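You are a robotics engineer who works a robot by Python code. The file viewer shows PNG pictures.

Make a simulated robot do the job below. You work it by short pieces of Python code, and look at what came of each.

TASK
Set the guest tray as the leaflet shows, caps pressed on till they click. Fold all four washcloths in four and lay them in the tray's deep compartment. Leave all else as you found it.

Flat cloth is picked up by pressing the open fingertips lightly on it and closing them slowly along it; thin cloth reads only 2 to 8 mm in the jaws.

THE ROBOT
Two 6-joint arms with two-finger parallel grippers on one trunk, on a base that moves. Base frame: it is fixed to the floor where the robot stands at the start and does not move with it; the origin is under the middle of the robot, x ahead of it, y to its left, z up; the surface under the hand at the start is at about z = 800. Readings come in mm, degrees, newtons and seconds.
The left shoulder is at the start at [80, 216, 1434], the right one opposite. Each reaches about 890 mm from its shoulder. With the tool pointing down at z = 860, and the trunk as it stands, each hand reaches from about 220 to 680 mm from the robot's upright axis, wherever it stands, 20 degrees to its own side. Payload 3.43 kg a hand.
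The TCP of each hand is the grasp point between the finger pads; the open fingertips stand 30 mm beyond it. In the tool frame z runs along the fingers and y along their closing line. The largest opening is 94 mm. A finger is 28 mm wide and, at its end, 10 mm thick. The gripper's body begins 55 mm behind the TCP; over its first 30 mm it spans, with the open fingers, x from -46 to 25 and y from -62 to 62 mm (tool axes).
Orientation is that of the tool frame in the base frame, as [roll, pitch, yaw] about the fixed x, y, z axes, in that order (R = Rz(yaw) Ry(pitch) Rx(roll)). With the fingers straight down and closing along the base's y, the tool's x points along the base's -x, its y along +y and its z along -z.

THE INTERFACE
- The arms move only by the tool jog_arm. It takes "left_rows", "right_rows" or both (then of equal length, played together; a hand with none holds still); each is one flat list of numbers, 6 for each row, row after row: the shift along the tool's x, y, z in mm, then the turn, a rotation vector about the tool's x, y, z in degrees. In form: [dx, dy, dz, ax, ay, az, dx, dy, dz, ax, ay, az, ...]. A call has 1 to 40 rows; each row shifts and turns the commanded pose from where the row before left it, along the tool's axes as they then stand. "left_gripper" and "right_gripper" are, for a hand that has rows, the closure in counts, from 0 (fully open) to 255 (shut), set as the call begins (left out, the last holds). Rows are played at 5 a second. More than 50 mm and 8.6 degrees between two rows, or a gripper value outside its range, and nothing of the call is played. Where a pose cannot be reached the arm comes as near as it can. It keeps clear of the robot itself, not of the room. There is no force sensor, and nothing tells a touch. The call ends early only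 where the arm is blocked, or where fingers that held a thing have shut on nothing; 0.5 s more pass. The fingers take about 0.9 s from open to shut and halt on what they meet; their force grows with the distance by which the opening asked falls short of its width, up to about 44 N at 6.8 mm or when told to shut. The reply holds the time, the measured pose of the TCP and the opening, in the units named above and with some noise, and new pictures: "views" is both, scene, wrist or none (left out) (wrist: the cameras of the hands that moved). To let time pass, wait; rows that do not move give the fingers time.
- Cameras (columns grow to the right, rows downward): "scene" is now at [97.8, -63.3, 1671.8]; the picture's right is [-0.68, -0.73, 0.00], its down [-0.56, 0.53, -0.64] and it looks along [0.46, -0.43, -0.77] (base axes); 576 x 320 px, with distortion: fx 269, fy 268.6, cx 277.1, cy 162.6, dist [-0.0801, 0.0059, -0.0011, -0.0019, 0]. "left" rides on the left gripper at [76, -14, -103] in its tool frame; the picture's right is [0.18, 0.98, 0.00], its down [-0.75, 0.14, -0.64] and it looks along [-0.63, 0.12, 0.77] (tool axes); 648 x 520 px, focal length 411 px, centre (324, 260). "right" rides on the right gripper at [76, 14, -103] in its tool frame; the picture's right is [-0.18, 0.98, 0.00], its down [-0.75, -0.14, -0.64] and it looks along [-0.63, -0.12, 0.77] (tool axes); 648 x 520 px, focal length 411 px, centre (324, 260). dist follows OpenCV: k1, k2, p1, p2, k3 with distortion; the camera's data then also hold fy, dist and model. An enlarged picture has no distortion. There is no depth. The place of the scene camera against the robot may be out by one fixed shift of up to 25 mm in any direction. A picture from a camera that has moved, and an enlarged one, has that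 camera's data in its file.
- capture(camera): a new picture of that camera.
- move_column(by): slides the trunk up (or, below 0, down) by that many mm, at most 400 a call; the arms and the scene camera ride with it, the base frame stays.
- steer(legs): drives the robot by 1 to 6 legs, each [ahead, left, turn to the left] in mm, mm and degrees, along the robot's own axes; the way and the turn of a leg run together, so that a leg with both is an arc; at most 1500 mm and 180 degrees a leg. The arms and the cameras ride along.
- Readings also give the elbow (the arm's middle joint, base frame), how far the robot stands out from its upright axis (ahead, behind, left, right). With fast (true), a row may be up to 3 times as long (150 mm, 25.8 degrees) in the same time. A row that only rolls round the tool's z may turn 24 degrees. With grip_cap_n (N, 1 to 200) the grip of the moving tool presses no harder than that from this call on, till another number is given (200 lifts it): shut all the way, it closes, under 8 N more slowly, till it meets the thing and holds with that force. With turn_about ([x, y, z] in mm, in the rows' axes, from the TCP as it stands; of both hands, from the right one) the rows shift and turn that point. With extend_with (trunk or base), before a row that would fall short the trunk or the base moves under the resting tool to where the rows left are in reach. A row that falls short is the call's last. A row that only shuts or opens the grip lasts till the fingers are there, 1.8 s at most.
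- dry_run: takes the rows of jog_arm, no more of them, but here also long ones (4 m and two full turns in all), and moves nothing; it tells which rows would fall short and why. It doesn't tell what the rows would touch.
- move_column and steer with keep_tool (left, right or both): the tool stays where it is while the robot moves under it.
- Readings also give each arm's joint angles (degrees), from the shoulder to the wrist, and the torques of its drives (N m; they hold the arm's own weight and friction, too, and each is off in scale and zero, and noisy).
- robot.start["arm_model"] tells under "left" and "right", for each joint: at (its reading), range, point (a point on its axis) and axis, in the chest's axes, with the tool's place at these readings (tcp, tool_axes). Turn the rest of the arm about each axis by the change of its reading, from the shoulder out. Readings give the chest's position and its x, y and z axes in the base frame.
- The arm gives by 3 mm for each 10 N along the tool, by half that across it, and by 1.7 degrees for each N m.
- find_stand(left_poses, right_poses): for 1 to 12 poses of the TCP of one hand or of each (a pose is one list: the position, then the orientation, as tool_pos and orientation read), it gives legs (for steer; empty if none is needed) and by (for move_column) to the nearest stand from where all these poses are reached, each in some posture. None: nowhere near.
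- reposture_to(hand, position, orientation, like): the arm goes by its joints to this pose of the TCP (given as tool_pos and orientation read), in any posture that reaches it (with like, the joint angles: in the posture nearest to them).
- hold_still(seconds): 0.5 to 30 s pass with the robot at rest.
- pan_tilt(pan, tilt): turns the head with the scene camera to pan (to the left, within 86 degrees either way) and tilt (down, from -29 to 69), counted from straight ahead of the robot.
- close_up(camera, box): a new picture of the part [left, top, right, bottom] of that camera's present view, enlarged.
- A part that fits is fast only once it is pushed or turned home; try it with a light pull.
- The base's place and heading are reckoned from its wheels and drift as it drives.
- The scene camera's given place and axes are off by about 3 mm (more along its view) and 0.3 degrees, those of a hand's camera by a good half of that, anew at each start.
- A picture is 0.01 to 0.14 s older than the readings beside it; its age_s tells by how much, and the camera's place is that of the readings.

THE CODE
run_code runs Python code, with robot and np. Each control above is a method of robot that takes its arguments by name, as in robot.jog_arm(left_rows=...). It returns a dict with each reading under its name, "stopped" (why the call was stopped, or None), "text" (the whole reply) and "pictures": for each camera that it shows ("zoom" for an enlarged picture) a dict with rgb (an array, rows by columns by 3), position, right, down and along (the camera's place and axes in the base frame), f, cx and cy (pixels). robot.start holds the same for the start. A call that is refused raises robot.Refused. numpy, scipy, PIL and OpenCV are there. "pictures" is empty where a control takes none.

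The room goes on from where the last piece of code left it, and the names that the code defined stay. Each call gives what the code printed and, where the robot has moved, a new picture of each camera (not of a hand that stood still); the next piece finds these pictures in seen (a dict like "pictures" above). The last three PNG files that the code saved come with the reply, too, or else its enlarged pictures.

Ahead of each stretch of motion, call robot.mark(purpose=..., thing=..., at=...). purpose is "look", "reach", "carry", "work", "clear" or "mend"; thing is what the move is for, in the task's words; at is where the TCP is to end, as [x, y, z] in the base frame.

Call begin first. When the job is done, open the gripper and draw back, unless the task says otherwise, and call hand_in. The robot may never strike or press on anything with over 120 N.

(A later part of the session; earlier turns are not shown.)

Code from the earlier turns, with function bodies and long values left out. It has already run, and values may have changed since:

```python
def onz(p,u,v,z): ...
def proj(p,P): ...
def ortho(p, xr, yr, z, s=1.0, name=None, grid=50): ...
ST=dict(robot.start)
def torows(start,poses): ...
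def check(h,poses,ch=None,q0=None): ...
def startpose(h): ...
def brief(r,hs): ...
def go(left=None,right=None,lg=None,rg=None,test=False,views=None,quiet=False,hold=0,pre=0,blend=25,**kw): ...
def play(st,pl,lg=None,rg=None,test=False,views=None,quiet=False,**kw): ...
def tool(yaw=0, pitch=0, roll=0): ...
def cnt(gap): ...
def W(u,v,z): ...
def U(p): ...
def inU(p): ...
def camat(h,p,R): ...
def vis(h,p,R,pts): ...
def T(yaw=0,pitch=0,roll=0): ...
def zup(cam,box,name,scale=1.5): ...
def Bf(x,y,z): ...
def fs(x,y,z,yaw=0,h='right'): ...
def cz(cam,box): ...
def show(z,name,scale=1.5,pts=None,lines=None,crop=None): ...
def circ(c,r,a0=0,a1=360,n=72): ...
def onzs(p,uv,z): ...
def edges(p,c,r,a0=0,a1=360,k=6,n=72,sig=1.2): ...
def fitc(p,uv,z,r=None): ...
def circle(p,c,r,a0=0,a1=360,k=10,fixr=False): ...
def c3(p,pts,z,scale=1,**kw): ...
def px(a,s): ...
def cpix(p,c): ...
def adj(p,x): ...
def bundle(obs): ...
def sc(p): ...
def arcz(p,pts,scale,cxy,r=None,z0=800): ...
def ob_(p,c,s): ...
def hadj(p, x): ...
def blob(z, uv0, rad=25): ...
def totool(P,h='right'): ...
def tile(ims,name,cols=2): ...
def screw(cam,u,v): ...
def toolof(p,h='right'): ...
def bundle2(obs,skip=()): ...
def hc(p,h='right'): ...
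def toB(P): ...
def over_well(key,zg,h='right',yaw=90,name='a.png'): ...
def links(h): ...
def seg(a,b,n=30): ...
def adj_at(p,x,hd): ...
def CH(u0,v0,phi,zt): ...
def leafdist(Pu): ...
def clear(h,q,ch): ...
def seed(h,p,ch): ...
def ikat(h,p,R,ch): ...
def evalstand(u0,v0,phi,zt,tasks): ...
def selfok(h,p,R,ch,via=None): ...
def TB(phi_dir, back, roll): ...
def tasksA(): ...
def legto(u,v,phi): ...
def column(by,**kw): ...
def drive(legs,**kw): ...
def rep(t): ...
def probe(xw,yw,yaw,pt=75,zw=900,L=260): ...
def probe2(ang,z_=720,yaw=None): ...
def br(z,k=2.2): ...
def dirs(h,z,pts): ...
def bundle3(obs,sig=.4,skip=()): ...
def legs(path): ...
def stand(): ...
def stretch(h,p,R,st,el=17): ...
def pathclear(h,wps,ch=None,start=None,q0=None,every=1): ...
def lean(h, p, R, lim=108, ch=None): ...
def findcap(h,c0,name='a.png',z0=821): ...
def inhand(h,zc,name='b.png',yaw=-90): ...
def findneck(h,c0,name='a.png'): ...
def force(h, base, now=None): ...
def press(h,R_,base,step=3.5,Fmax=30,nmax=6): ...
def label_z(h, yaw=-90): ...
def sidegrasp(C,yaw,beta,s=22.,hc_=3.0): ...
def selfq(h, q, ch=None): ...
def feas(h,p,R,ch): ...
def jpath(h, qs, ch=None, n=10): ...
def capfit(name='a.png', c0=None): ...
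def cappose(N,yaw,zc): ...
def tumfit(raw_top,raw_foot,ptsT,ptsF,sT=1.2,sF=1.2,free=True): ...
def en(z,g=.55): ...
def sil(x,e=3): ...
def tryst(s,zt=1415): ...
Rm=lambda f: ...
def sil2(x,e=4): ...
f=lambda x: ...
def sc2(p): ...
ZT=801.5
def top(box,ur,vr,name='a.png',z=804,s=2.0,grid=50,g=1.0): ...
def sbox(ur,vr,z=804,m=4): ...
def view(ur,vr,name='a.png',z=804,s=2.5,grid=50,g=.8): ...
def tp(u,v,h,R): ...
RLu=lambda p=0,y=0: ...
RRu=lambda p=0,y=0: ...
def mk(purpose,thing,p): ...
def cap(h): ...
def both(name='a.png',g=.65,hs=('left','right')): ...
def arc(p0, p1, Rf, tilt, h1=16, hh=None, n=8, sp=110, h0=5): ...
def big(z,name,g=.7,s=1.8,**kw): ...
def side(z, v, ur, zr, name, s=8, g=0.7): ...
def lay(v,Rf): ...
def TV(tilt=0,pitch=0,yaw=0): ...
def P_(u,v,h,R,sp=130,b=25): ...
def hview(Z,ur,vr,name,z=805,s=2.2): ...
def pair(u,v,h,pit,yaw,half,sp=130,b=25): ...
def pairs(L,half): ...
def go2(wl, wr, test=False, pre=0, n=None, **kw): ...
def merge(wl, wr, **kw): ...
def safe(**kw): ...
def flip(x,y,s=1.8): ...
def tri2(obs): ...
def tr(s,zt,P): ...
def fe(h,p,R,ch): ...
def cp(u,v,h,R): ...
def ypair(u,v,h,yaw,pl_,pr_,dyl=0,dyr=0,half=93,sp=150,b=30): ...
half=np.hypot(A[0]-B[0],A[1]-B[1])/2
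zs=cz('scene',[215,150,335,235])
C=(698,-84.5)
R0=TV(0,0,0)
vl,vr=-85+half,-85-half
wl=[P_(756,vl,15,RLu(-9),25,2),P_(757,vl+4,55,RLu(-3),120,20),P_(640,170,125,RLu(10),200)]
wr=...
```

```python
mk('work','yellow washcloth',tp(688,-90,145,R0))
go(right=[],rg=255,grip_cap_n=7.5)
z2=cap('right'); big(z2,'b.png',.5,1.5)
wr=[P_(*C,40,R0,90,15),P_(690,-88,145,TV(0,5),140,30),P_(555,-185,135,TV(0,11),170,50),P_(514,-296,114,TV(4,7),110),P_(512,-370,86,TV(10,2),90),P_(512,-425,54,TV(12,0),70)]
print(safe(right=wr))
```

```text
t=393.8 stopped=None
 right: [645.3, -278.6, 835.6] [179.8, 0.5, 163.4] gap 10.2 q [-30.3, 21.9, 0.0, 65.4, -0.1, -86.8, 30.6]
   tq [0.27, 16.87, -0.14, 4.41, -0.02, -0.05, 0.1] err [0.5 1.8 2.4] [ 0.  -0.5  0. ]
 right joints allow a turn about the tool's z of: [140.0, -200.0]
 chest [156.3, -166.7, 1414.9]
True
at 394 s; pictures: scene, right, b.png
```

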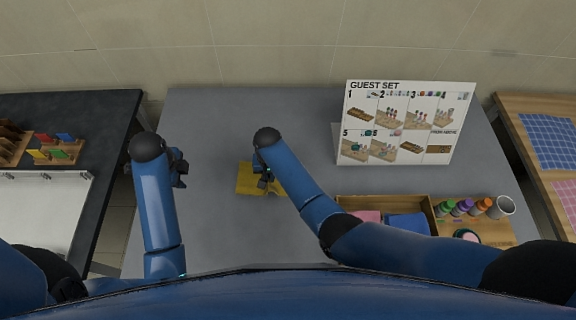

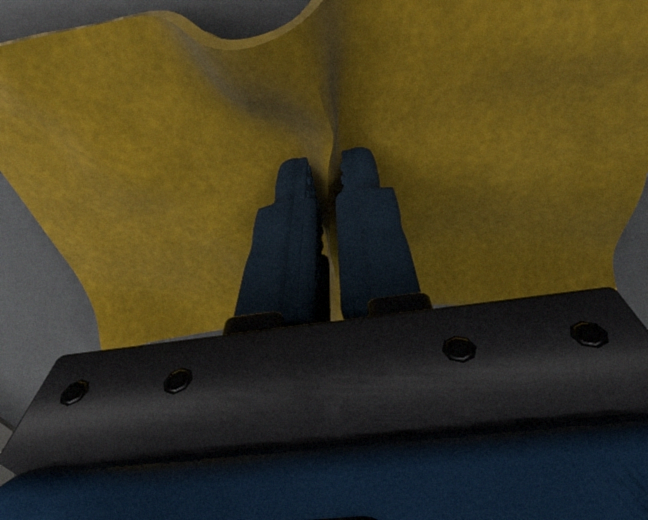

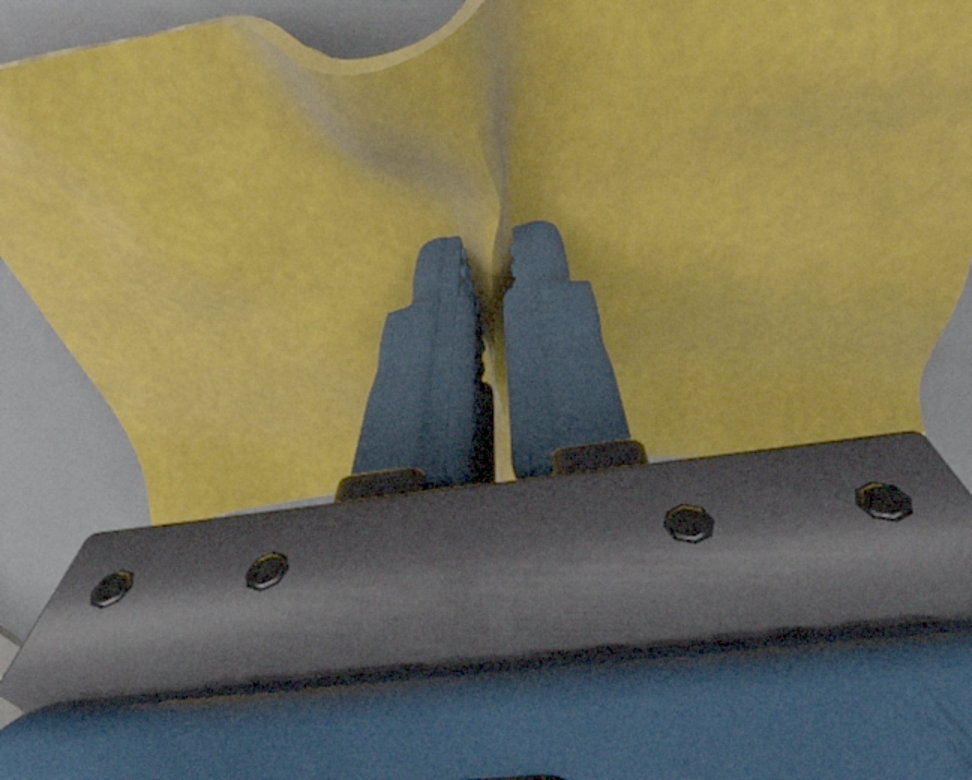

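```python
mk('carry','yellow washcloth',wr[-1][0])
go(right=wr,rg=255,grip_cap_n=20,pre=2)
z1=cap('right'); big(z1,'b.png',.55,1.5); zq=cz('scene',[325,190,445,270]); big(zq,'a.png',.6,2)
zl_=cap('left'); print(proj(zl_,W(510,-330,850)))
```

```text
t=399.8 stopped=None
 right: [368.4, -557.3, 881.1] [168.3, 0.2, 163.3] gap 6.7 q [31.5, -13.3, 0.0, 115.1, 10.6, -107.3, -28.4]
   tq [-0.22, 5.83, -0.22, 6.77, 0.12, -0.09, 0.15] err [ 0.7  1.6 -0.5] [-0.3 -0.1 -0.1]
 right joints allow a turn about the tool's z of: [200.0, -140.0]
 chest [157.1, -167.0, 1414.9]
[131.9392973  509.64552936]
at 400 s; pictures: scene, right, b.png, a.png
```

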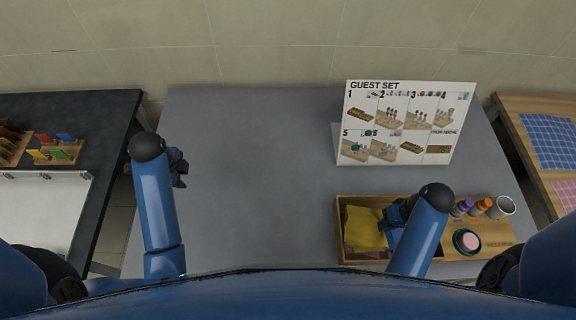

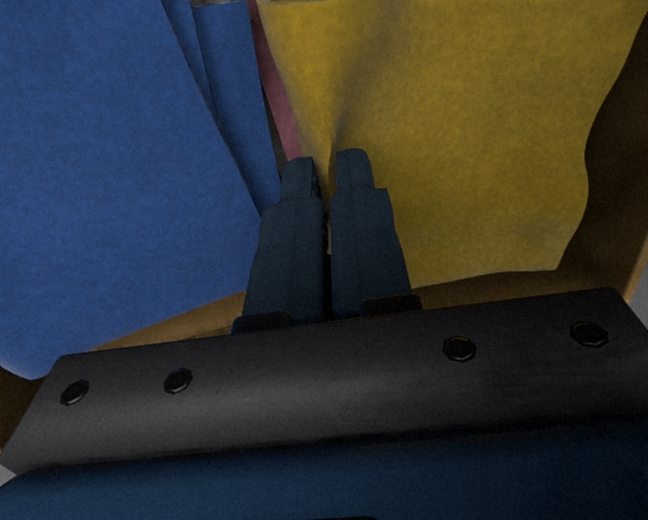

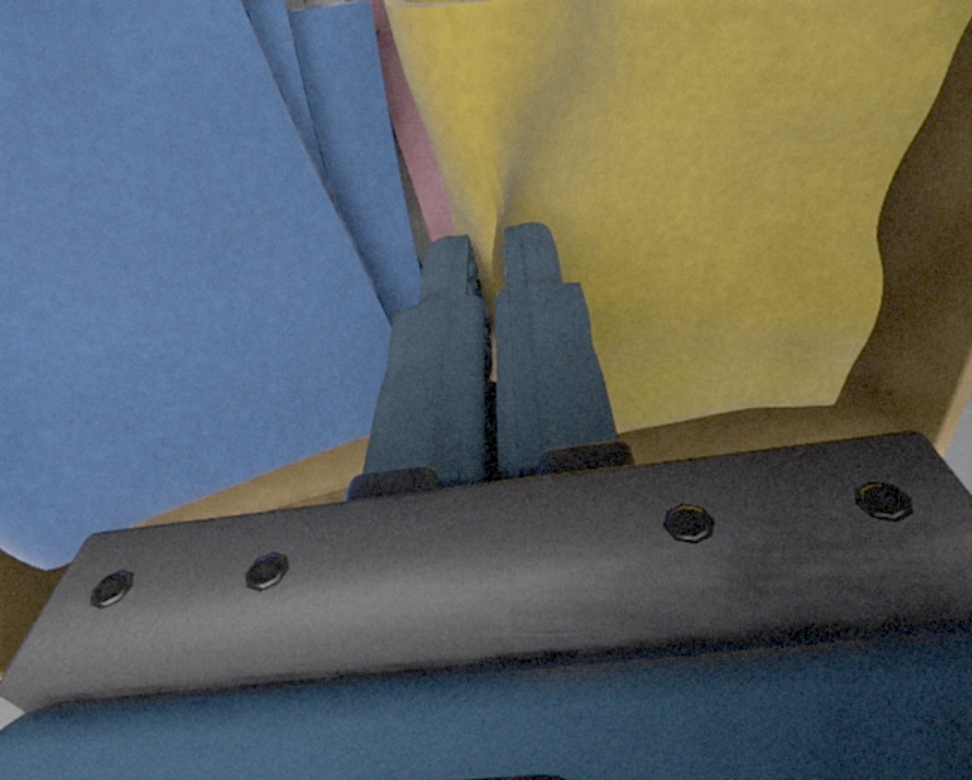

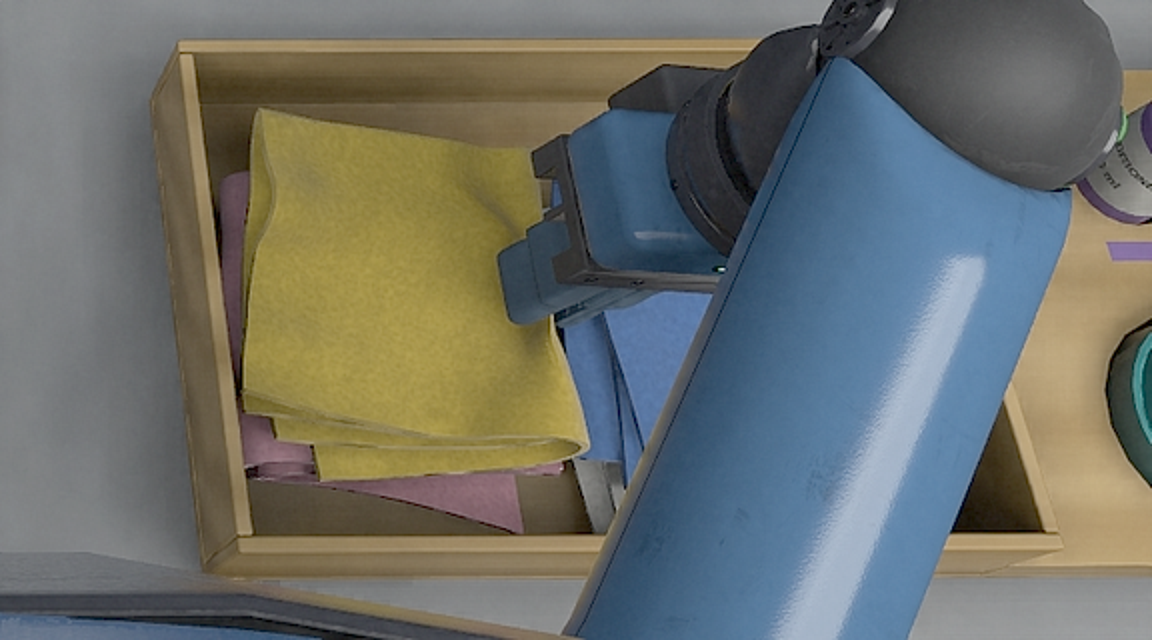

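```python
zs=sc2(zq)
for nm,(x,y),h in [('y top',(245,398),52),('y2',(246,412),48),('y3',(278,442),42),('y bot',(319,480),36),('y far top',(260,108),55),('y fold near',(588,450),48),('y fold far',(532,148),50),('pink bot',(522,533),8),('pink top',(560,470),28)]:
    print(nm,U(onz(zs,x/2,y/2,ZT+h)).round())
zq=cz('scene',[340,200,400,256]); big(zq,'a.png',.6,2)
zr_=cap('right'); q=dict(zr_); q['rgb']=en(zr_,.55); ortho(inU(q),[420,610],[-600,-280],ZT+48,3.2,'b.png',grid=25)
```

```text
y top [ 468. -307.  854.]
y2 [ 464. -308.  850.]
y3 [ 454. -320.  844.]
y bot [ 441. -335.  838.]
y far top [ 584. -327.  856.]
y fold near [ 450. -436.  850.]
y fold far [ 569. -437.  852.]
pink bot [ 426. -420.  810.]
pink top [ 446. -432.  830.]
at 400 s; pictures: a.png, b.png
```

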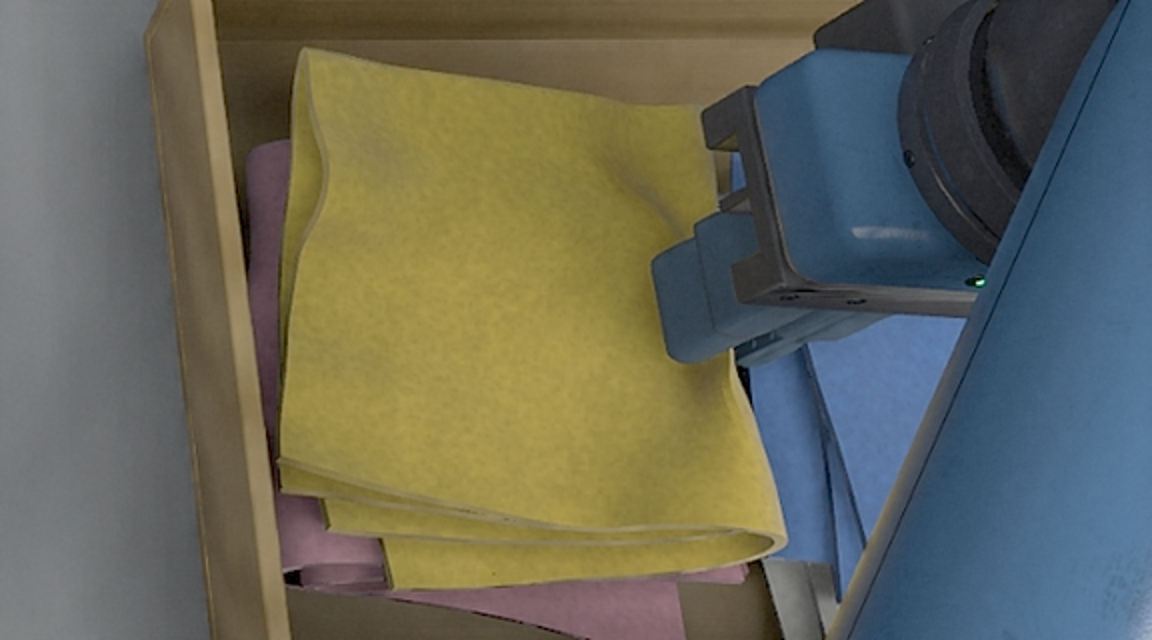

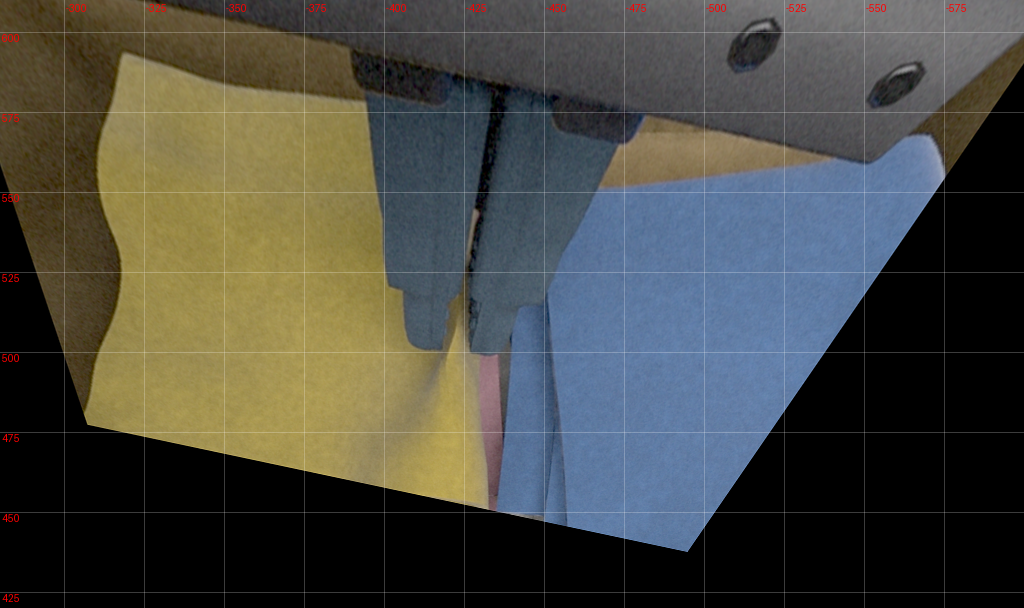

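```python
mk('work','yellow washcloth',tp(510,-437,56,TV(14,0,16)))
wr=[P_(510,-437,57,TV(14,0,16),30)]
if safe(right=wr):
    go(right=wr)
    zq=cz('scene',[340,200,400,256]); big(zq,'a.png',.6,2)
```

```text
t=400.9 stopped=None
 right: [364.2, -569.7, 884.6] [165.8, 0.2, 179.4] gap 6.7 q [33.5, -9.8, 0.0, 112.2, 10.2, -112.7, -46.1]
   tq [0.22, 8.07, -0.28, 6.26, 0.13, -0.45, 0.06] err [0.4 1.2 0.2] [ 0.2 -0.2  0. ]
 right joints allow a turn about the tool's z of: [210.0, -120.0]
 chest [157.1, -166.9, 1414.9]
at 401 s; pictures: scene, right, a.png
```

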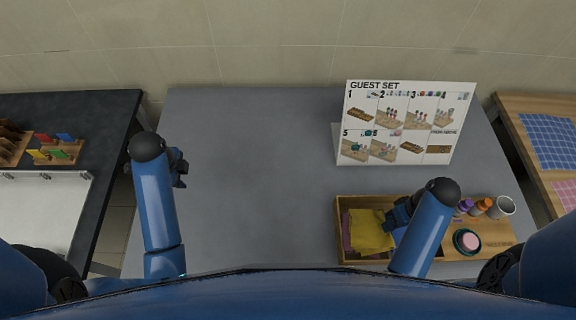

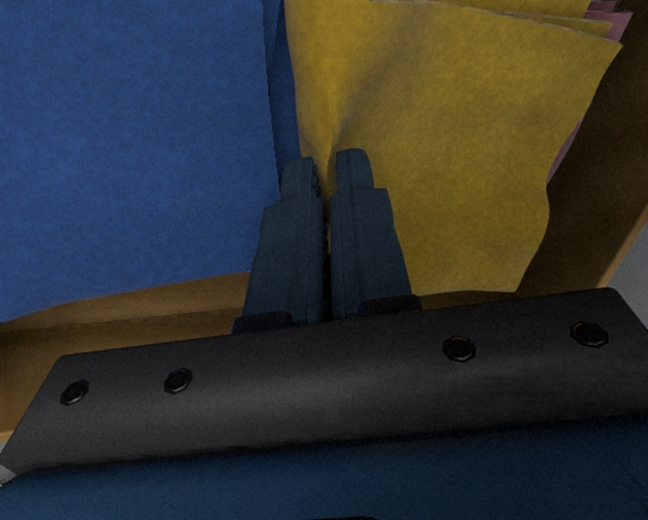

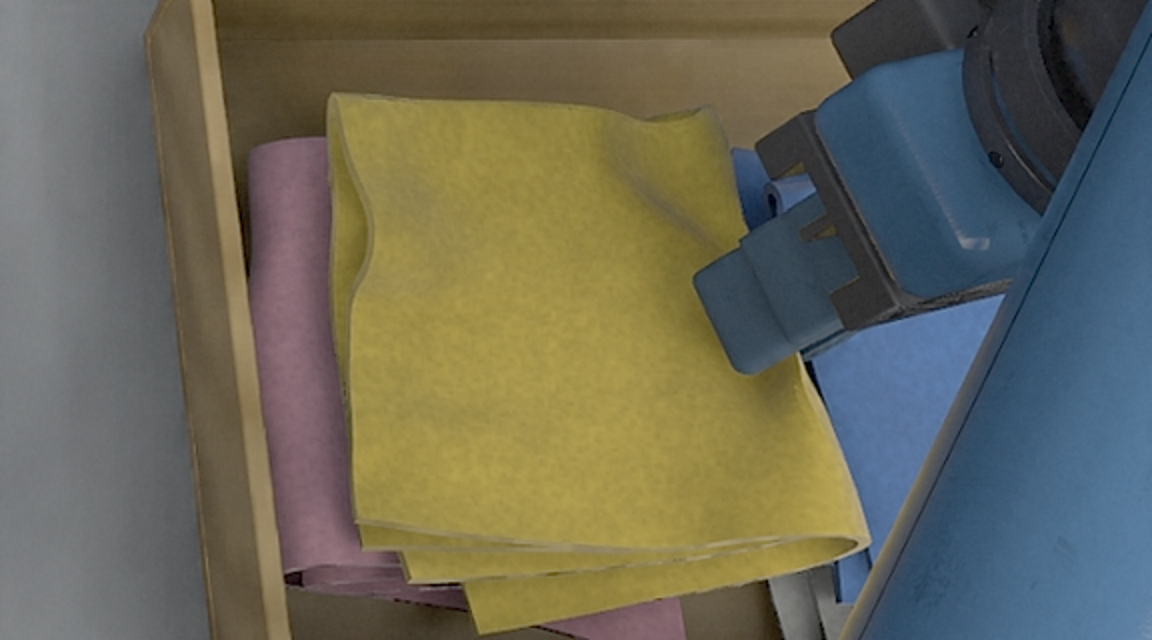

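```python
zq=cz('scene',[372,228,412,262]); zs=sc2(zq); big(zq,'a.png',.55,2)
zr_=cap('right'); big(zr_,'b.png',.5,1.6)
```

```text
at 401 s; pictures: a.png, b.png
```

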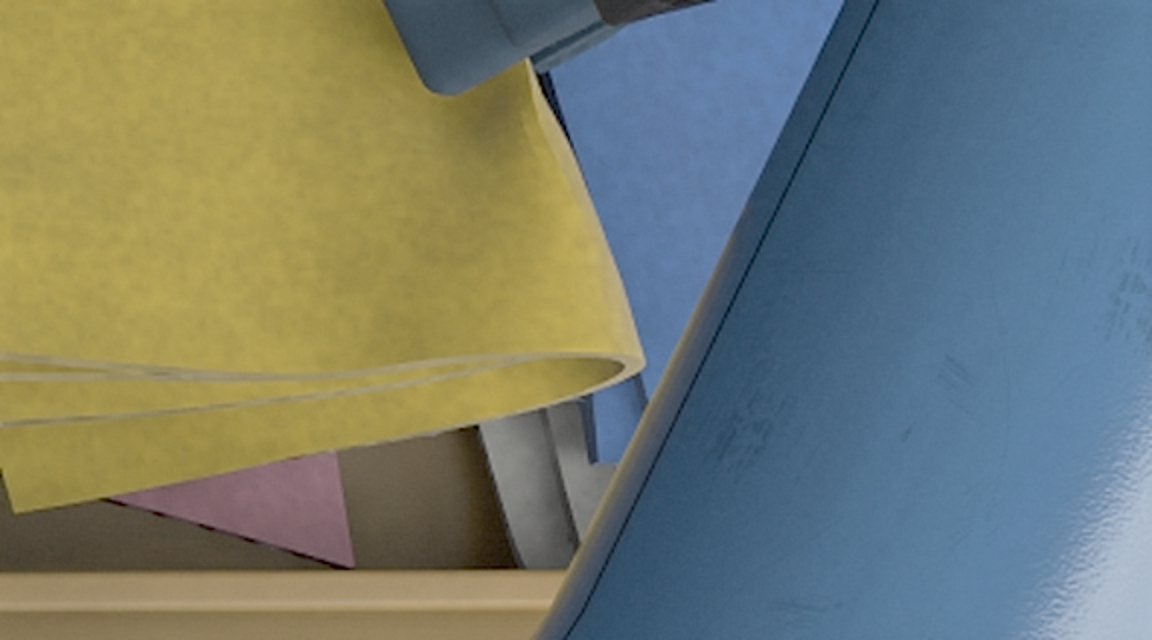

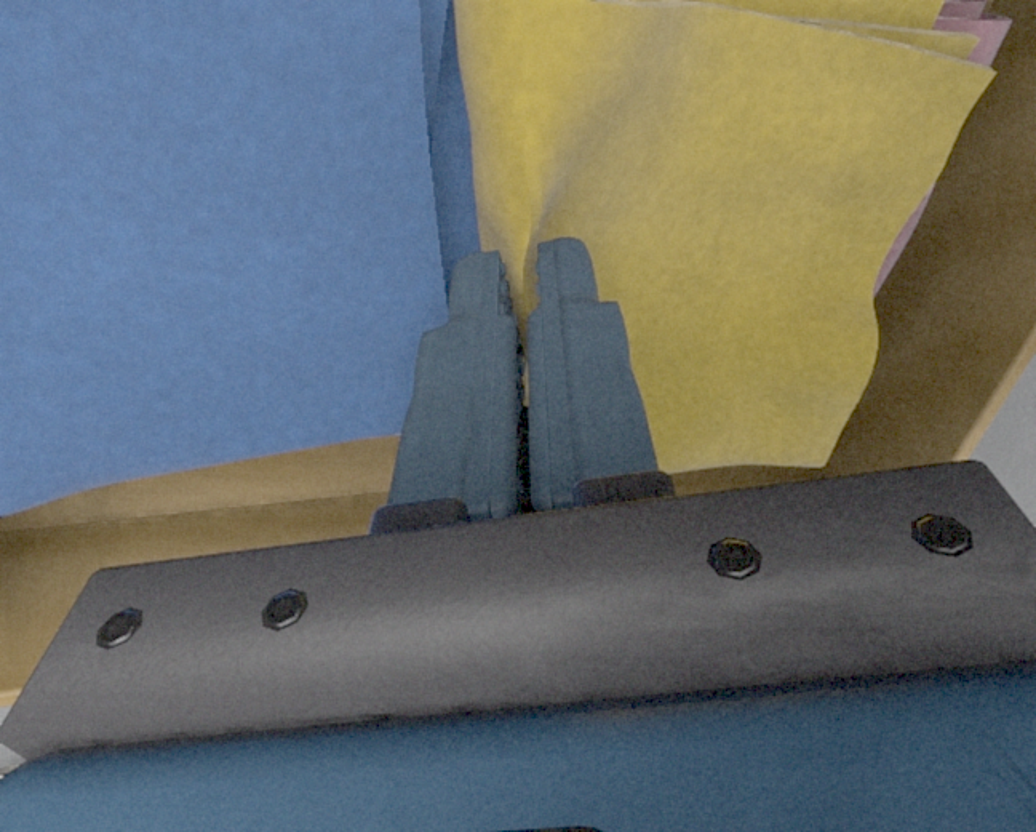

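```python
z=cz('scene',[325,190,520,270])
r=robot.capture(camera='right')
print(r['text'])
from PIL import Image
Image.fromarray(r['pictures']['right']['rgb']).save('r_now.png')
s=robot.capture(camera='scene')
Image.fromarray(s['pictures']['scene']['rgb']).resize((1152,640),Image.LANCZOS).save('s_now.png')
```

```text
taken
at 401 s; pictures: r_now.png, s_now.png
```

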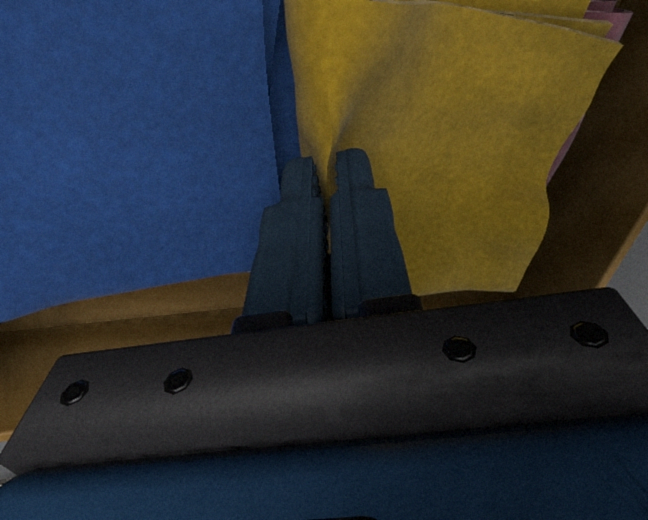

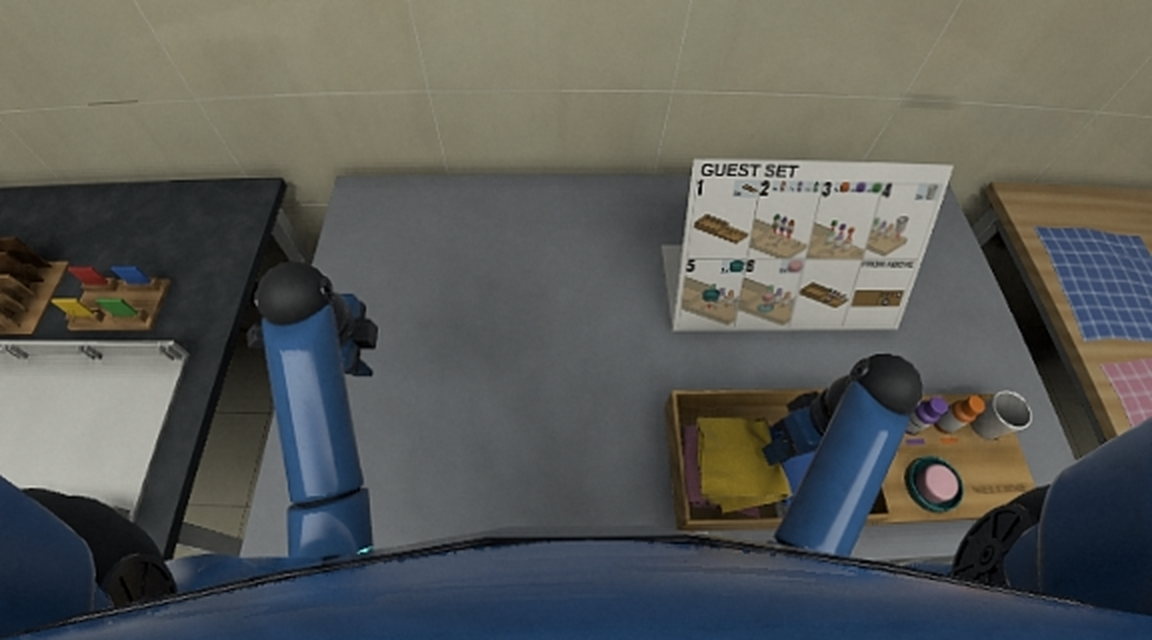

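```python
z=cz('scene',[325,190,455,270]); big(z,'z1.png',g=.7,s=1.6)
view((380,640),(-620,-260),'a.png',z=ZT+25,s=3)
print(ST if not hasattr(ST,'keys') else {k:ST[k] for k in list(ST.keys())[:20] if k!='pictures' and k!='text'})
```

```text
{'stopped': None, 'time': 400.9, 'left_tool_pos': [658.6, -17.8, 952.4], 'left_orientation': [169.9, -0.1, 73.3], 'left_finger_gap': 40.0, 'left_joint angles': [11.8, -1.4, 0.0, 116.8, 2.1, -105.5, -101.5], 'left_joint torques': [-0.3, 11.63, 0.22, 4.33, 0.03, 0.1, -0.11], 'left_elbow': [322.0, 16.0, 1052.0], 'right_tool_pos': [364.2, -569.7, 884.6], 'right_orientation': [165.8, 0.2, 179.4], 'right_finger_gap': 6.7, 'right_joint angles': [33.5, -9.8, 0.0, 112.2, 10.2, -112.7, -46.1], 'right_joint torques': [0.22, 8.07, -0.28, 6.26, 0.13, -0.45, 0.06], 'right_elbow': [157.0, -377.0, 1052.0], 'trunk travel left (down, up)': [-746.0, 94.0], 'robot x, y, heading': [156.6, -159.9, -16.2], 'stands out': [480.0, 380.0, 390.0, 440.0], 'chest position': [157.1, -166.9, 1414.9], 'chest axes': [[0.9601, -0.2796, -0.0001], [0.2796, 0.9601, 0.0], [0.0001, 0.0, 1.0]]}
at 401 s; pictures: z1.png, a.png
```

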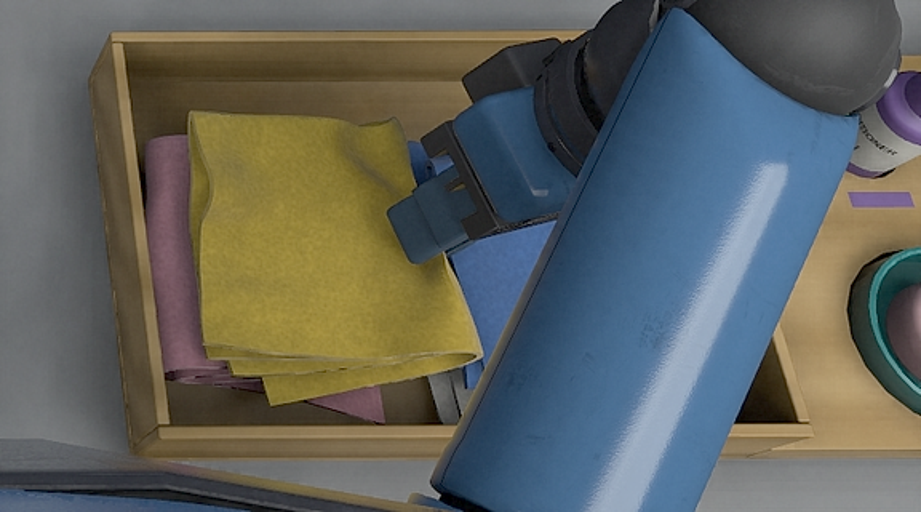

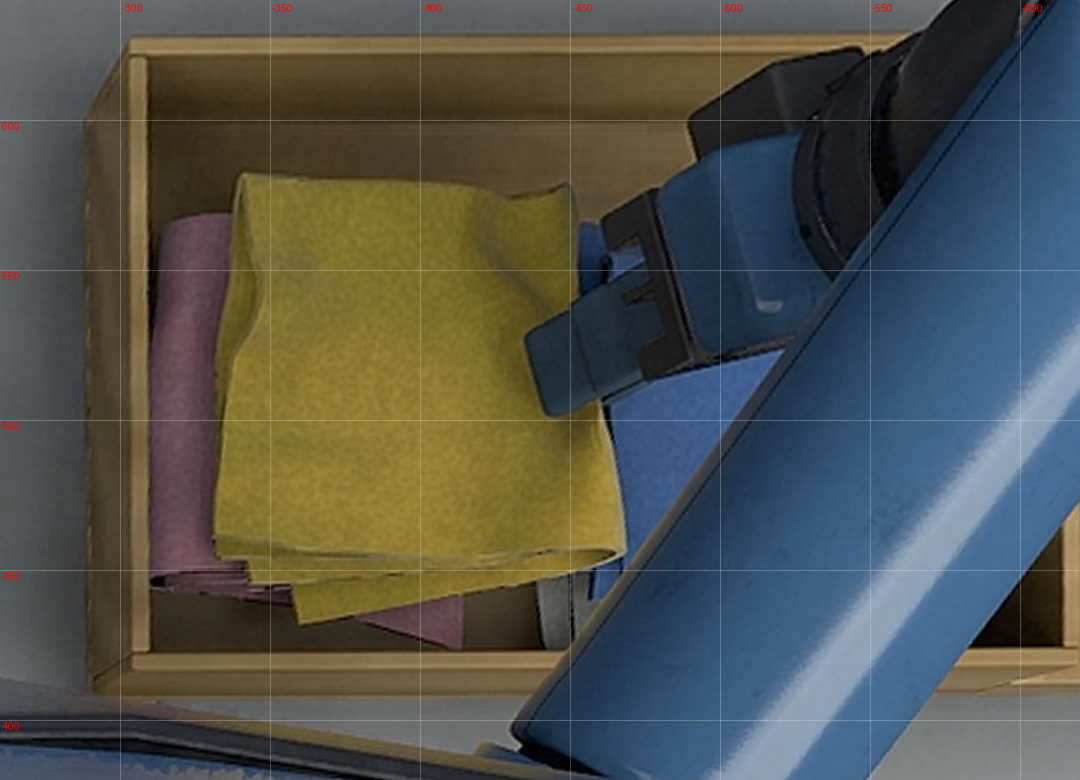

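```python
R=TV(14,0,16)
wps=[P_(510,-436,64,R,30,3),P_(511,-432,90,TV(10,0,13),90,15),P_(516,-415,118,TV(0,4,8),110)]
if safe(right=wps):
    mk('clear','yellow washcloth',wps[-1][0])
    r=go(right=wps,rg=cnt(22),pre=3)
z=cz('scene',[325,190,455,270]); big(z,'z1.png',g=.7,s=1.6)
```

```text
t=403.6 stopped=None
 right: [374.6, -543.5, 946.4] [-180.0, 4.1, 171.6] gap 21.8 q [21.7, -16.8, 0.0, 130.5, 2.2, -110.1, -28.7]
   tq [0.64, 5.06, -0.3, 6.14, 0.06, 0.09, 0.08] err [0.5 1.3 0.3] [-0.  -0.1  0.2]
 right joints allow a turn about the tool's z of: [200.0, -140.0]
 chest [157.2, -167.0, 1414.9]
at 404 s; pictures: scene, right, z1.png
```

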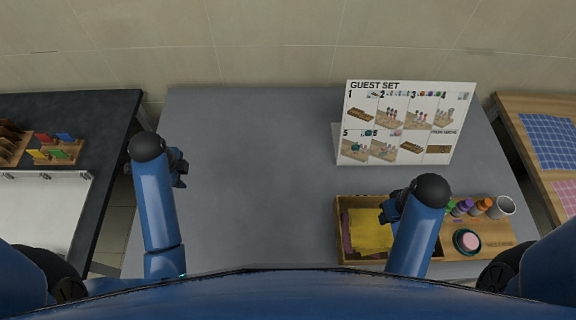

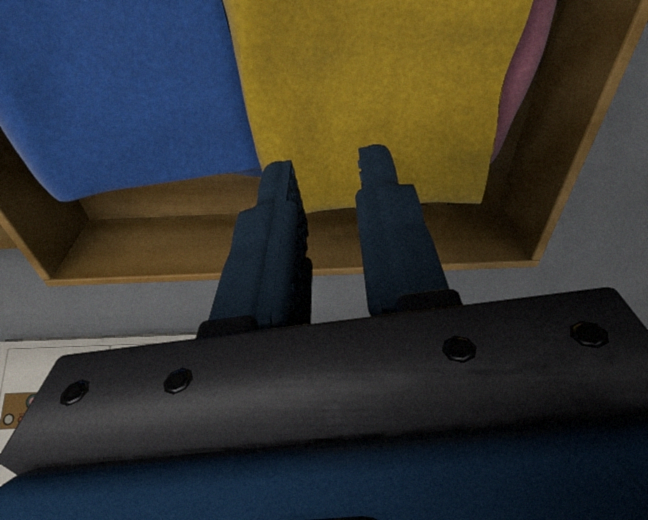

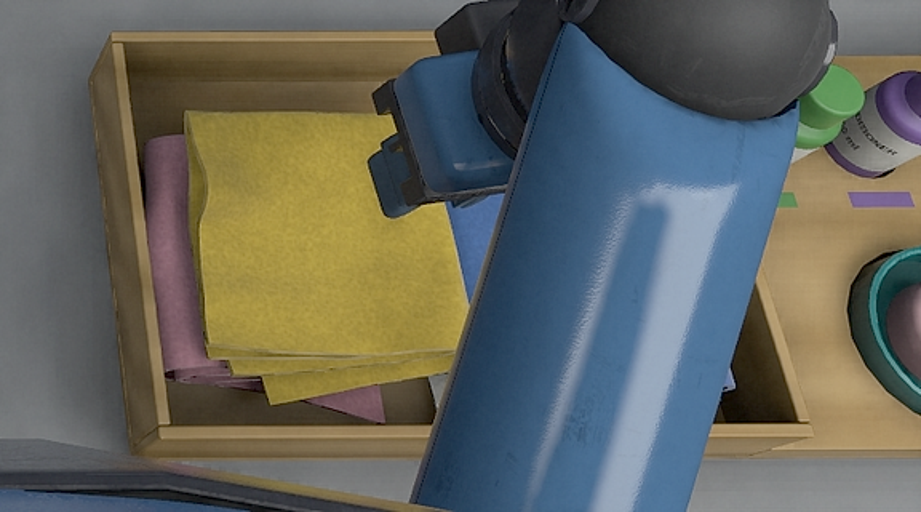

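```python
wps=[P_(545,-320,126,T(12,6),150,40),P_(600,-170,128,T(20,10),150)]
if safe(right=wps):
    mk('clear','guest tray',wps[-1][0])
    r=go(left=[],right=wps,lg=0,rg=0)
z=cz('scene',[325,185,525,275]); big(z,'z1.png',g=.7,s=1.8)
view((380,640),(-620,-260),'a.png',z=ZT+35,s=3)
```

```text
t=406.2 stopped=None
 left: [658.7, -18.1, 952.3] [169.9, -0.1, 73.3] gap 93.4 q [11.7, -1.4, 0.0, 116.7, 2.1, -105.5, -101.4]
   tq [-1.07, 11.26, 0.03, 5.52, 0.05, 0.14, 0.03] err [ 1.2  0.5 -0.5] [ 0.1 -0.1 -0.1]
 right: [521.7, -332.7, 955.9] [-179.8, 10.2, -176.4] gap 93.8 q [-27.5, -3.2, 0.0, 119.4, -1.6, -106.0, 7.1]
   tq [0.63, 10.31, -0.36, 6.67, 0.06, 0.36, 0.08] err [-0.1  1.9  0.1] [-0.2 -0.2  0.2]
 left joints allow a turn about the tool's z of: [70.0, -270.0]
 right joints allow a turn about the tool's z of: [160.0, -180.0]
 chest [156.9, -166.9, 1414.9]
at 406 s; pictures: scene, right, left, z1.png, a.png
```

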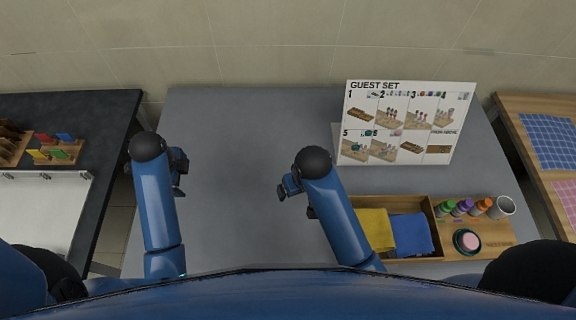

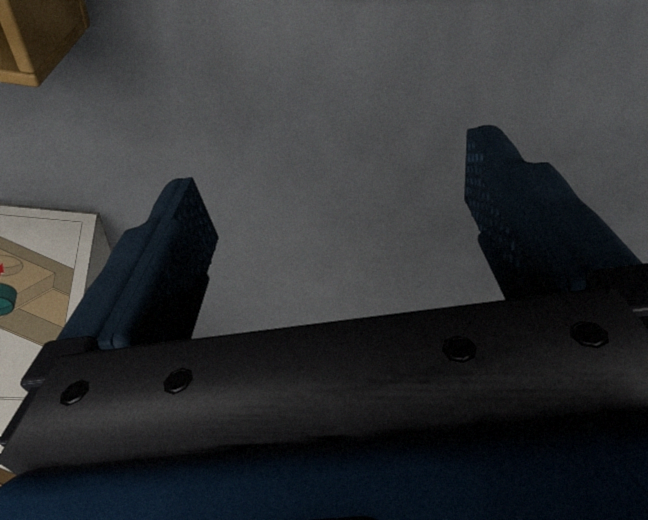

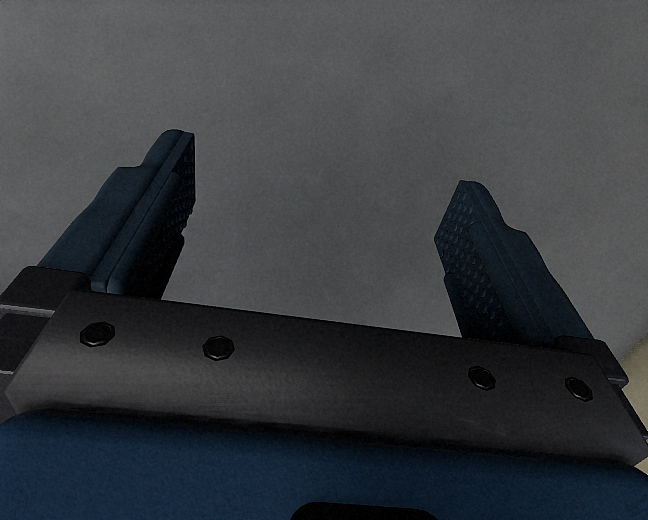

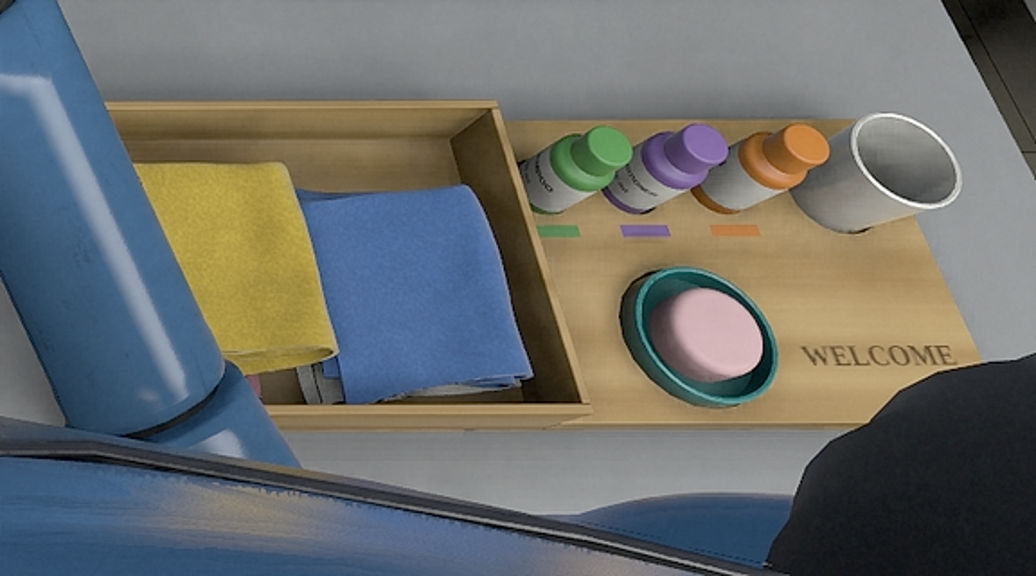

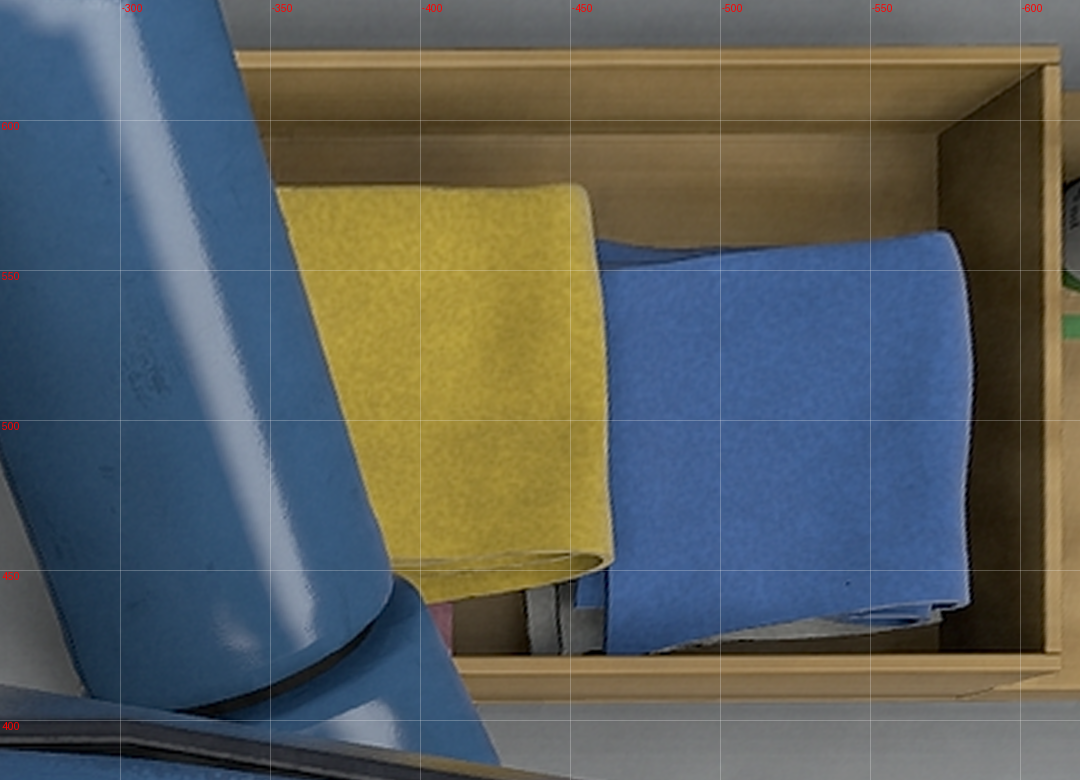

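```python
z=cz('scene',[332,76,480,170]); big(z,'z1.png',g=.9,s=2.2)
z=cz('scene',[428,190,524,262]); big(z,'z2.png',g=.8,s=2.0)
z=cz('scene',[392,125,462,168]); big(z,'z3.png',g=.9,s=2.0)
```

```text
at 406 s; pictures: z1.png, z2.png, z3.png
```

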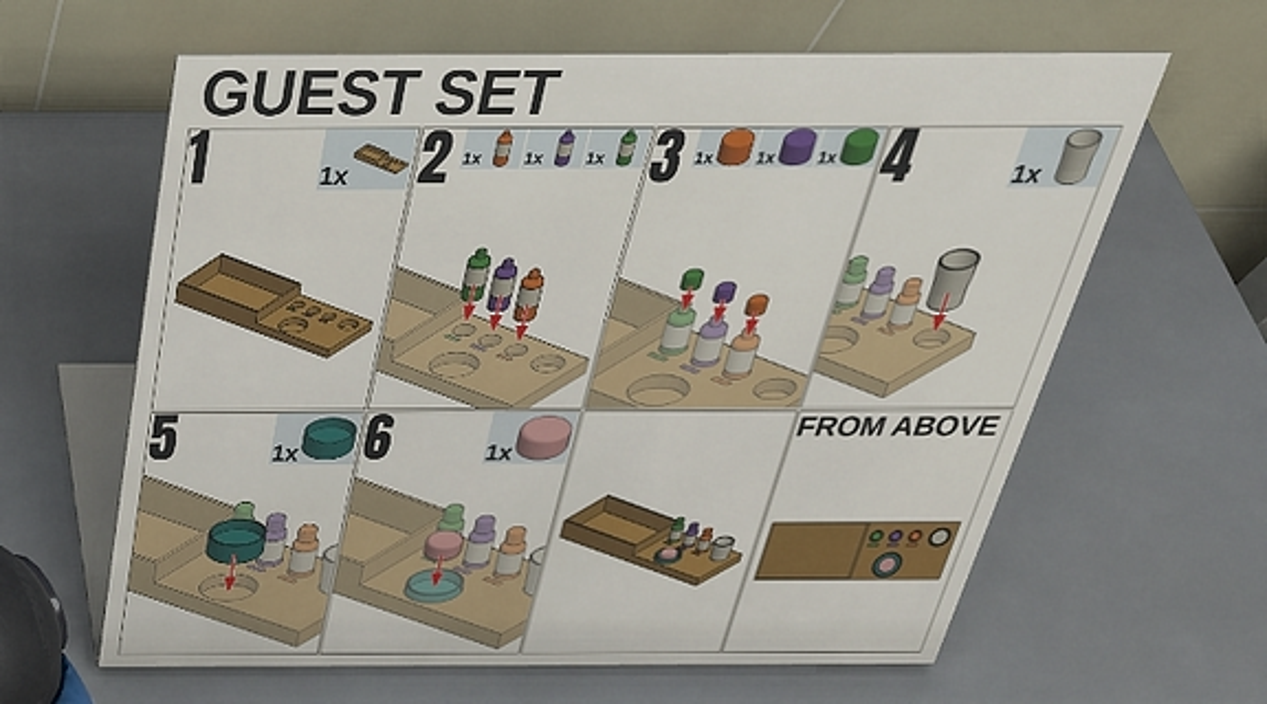

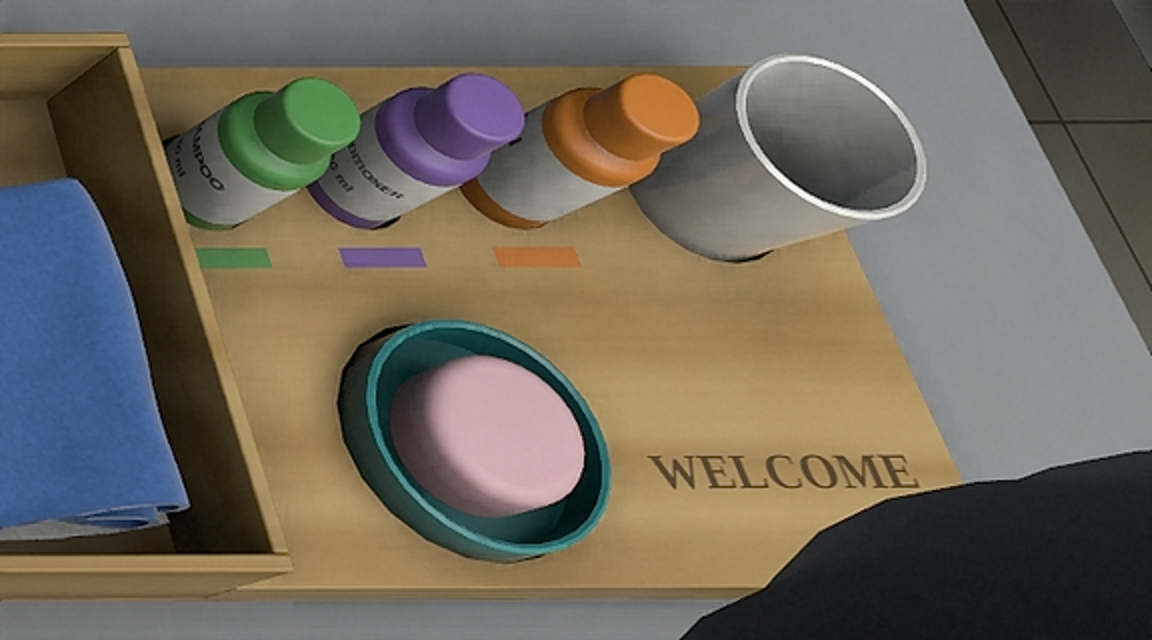

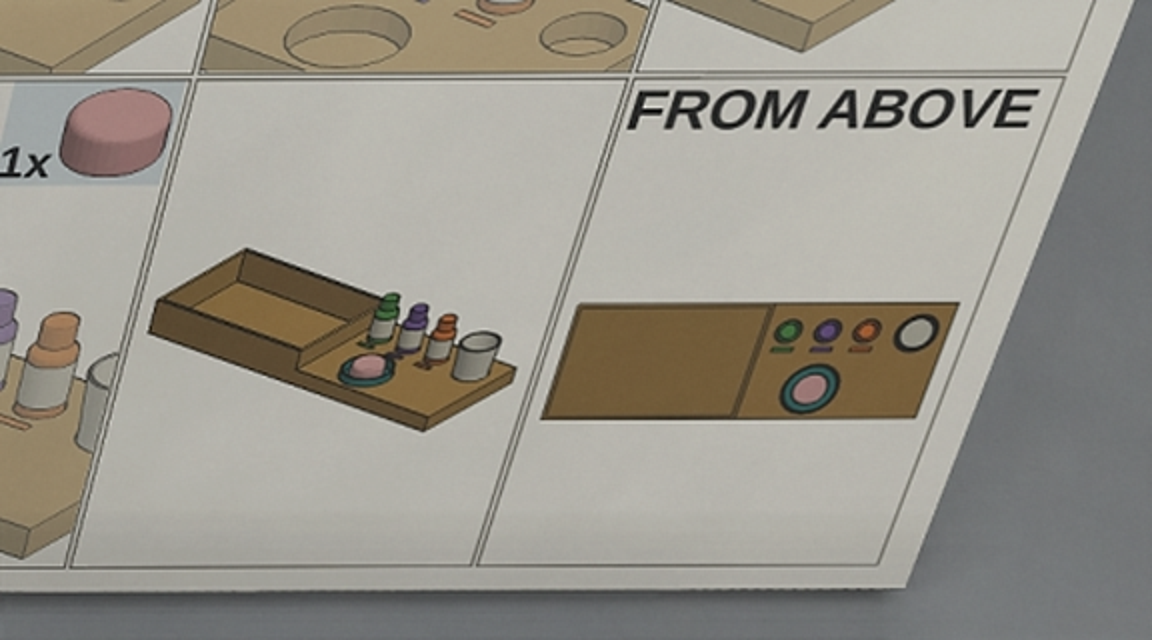

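Request:
hand_in()

```text
Handed in.
```

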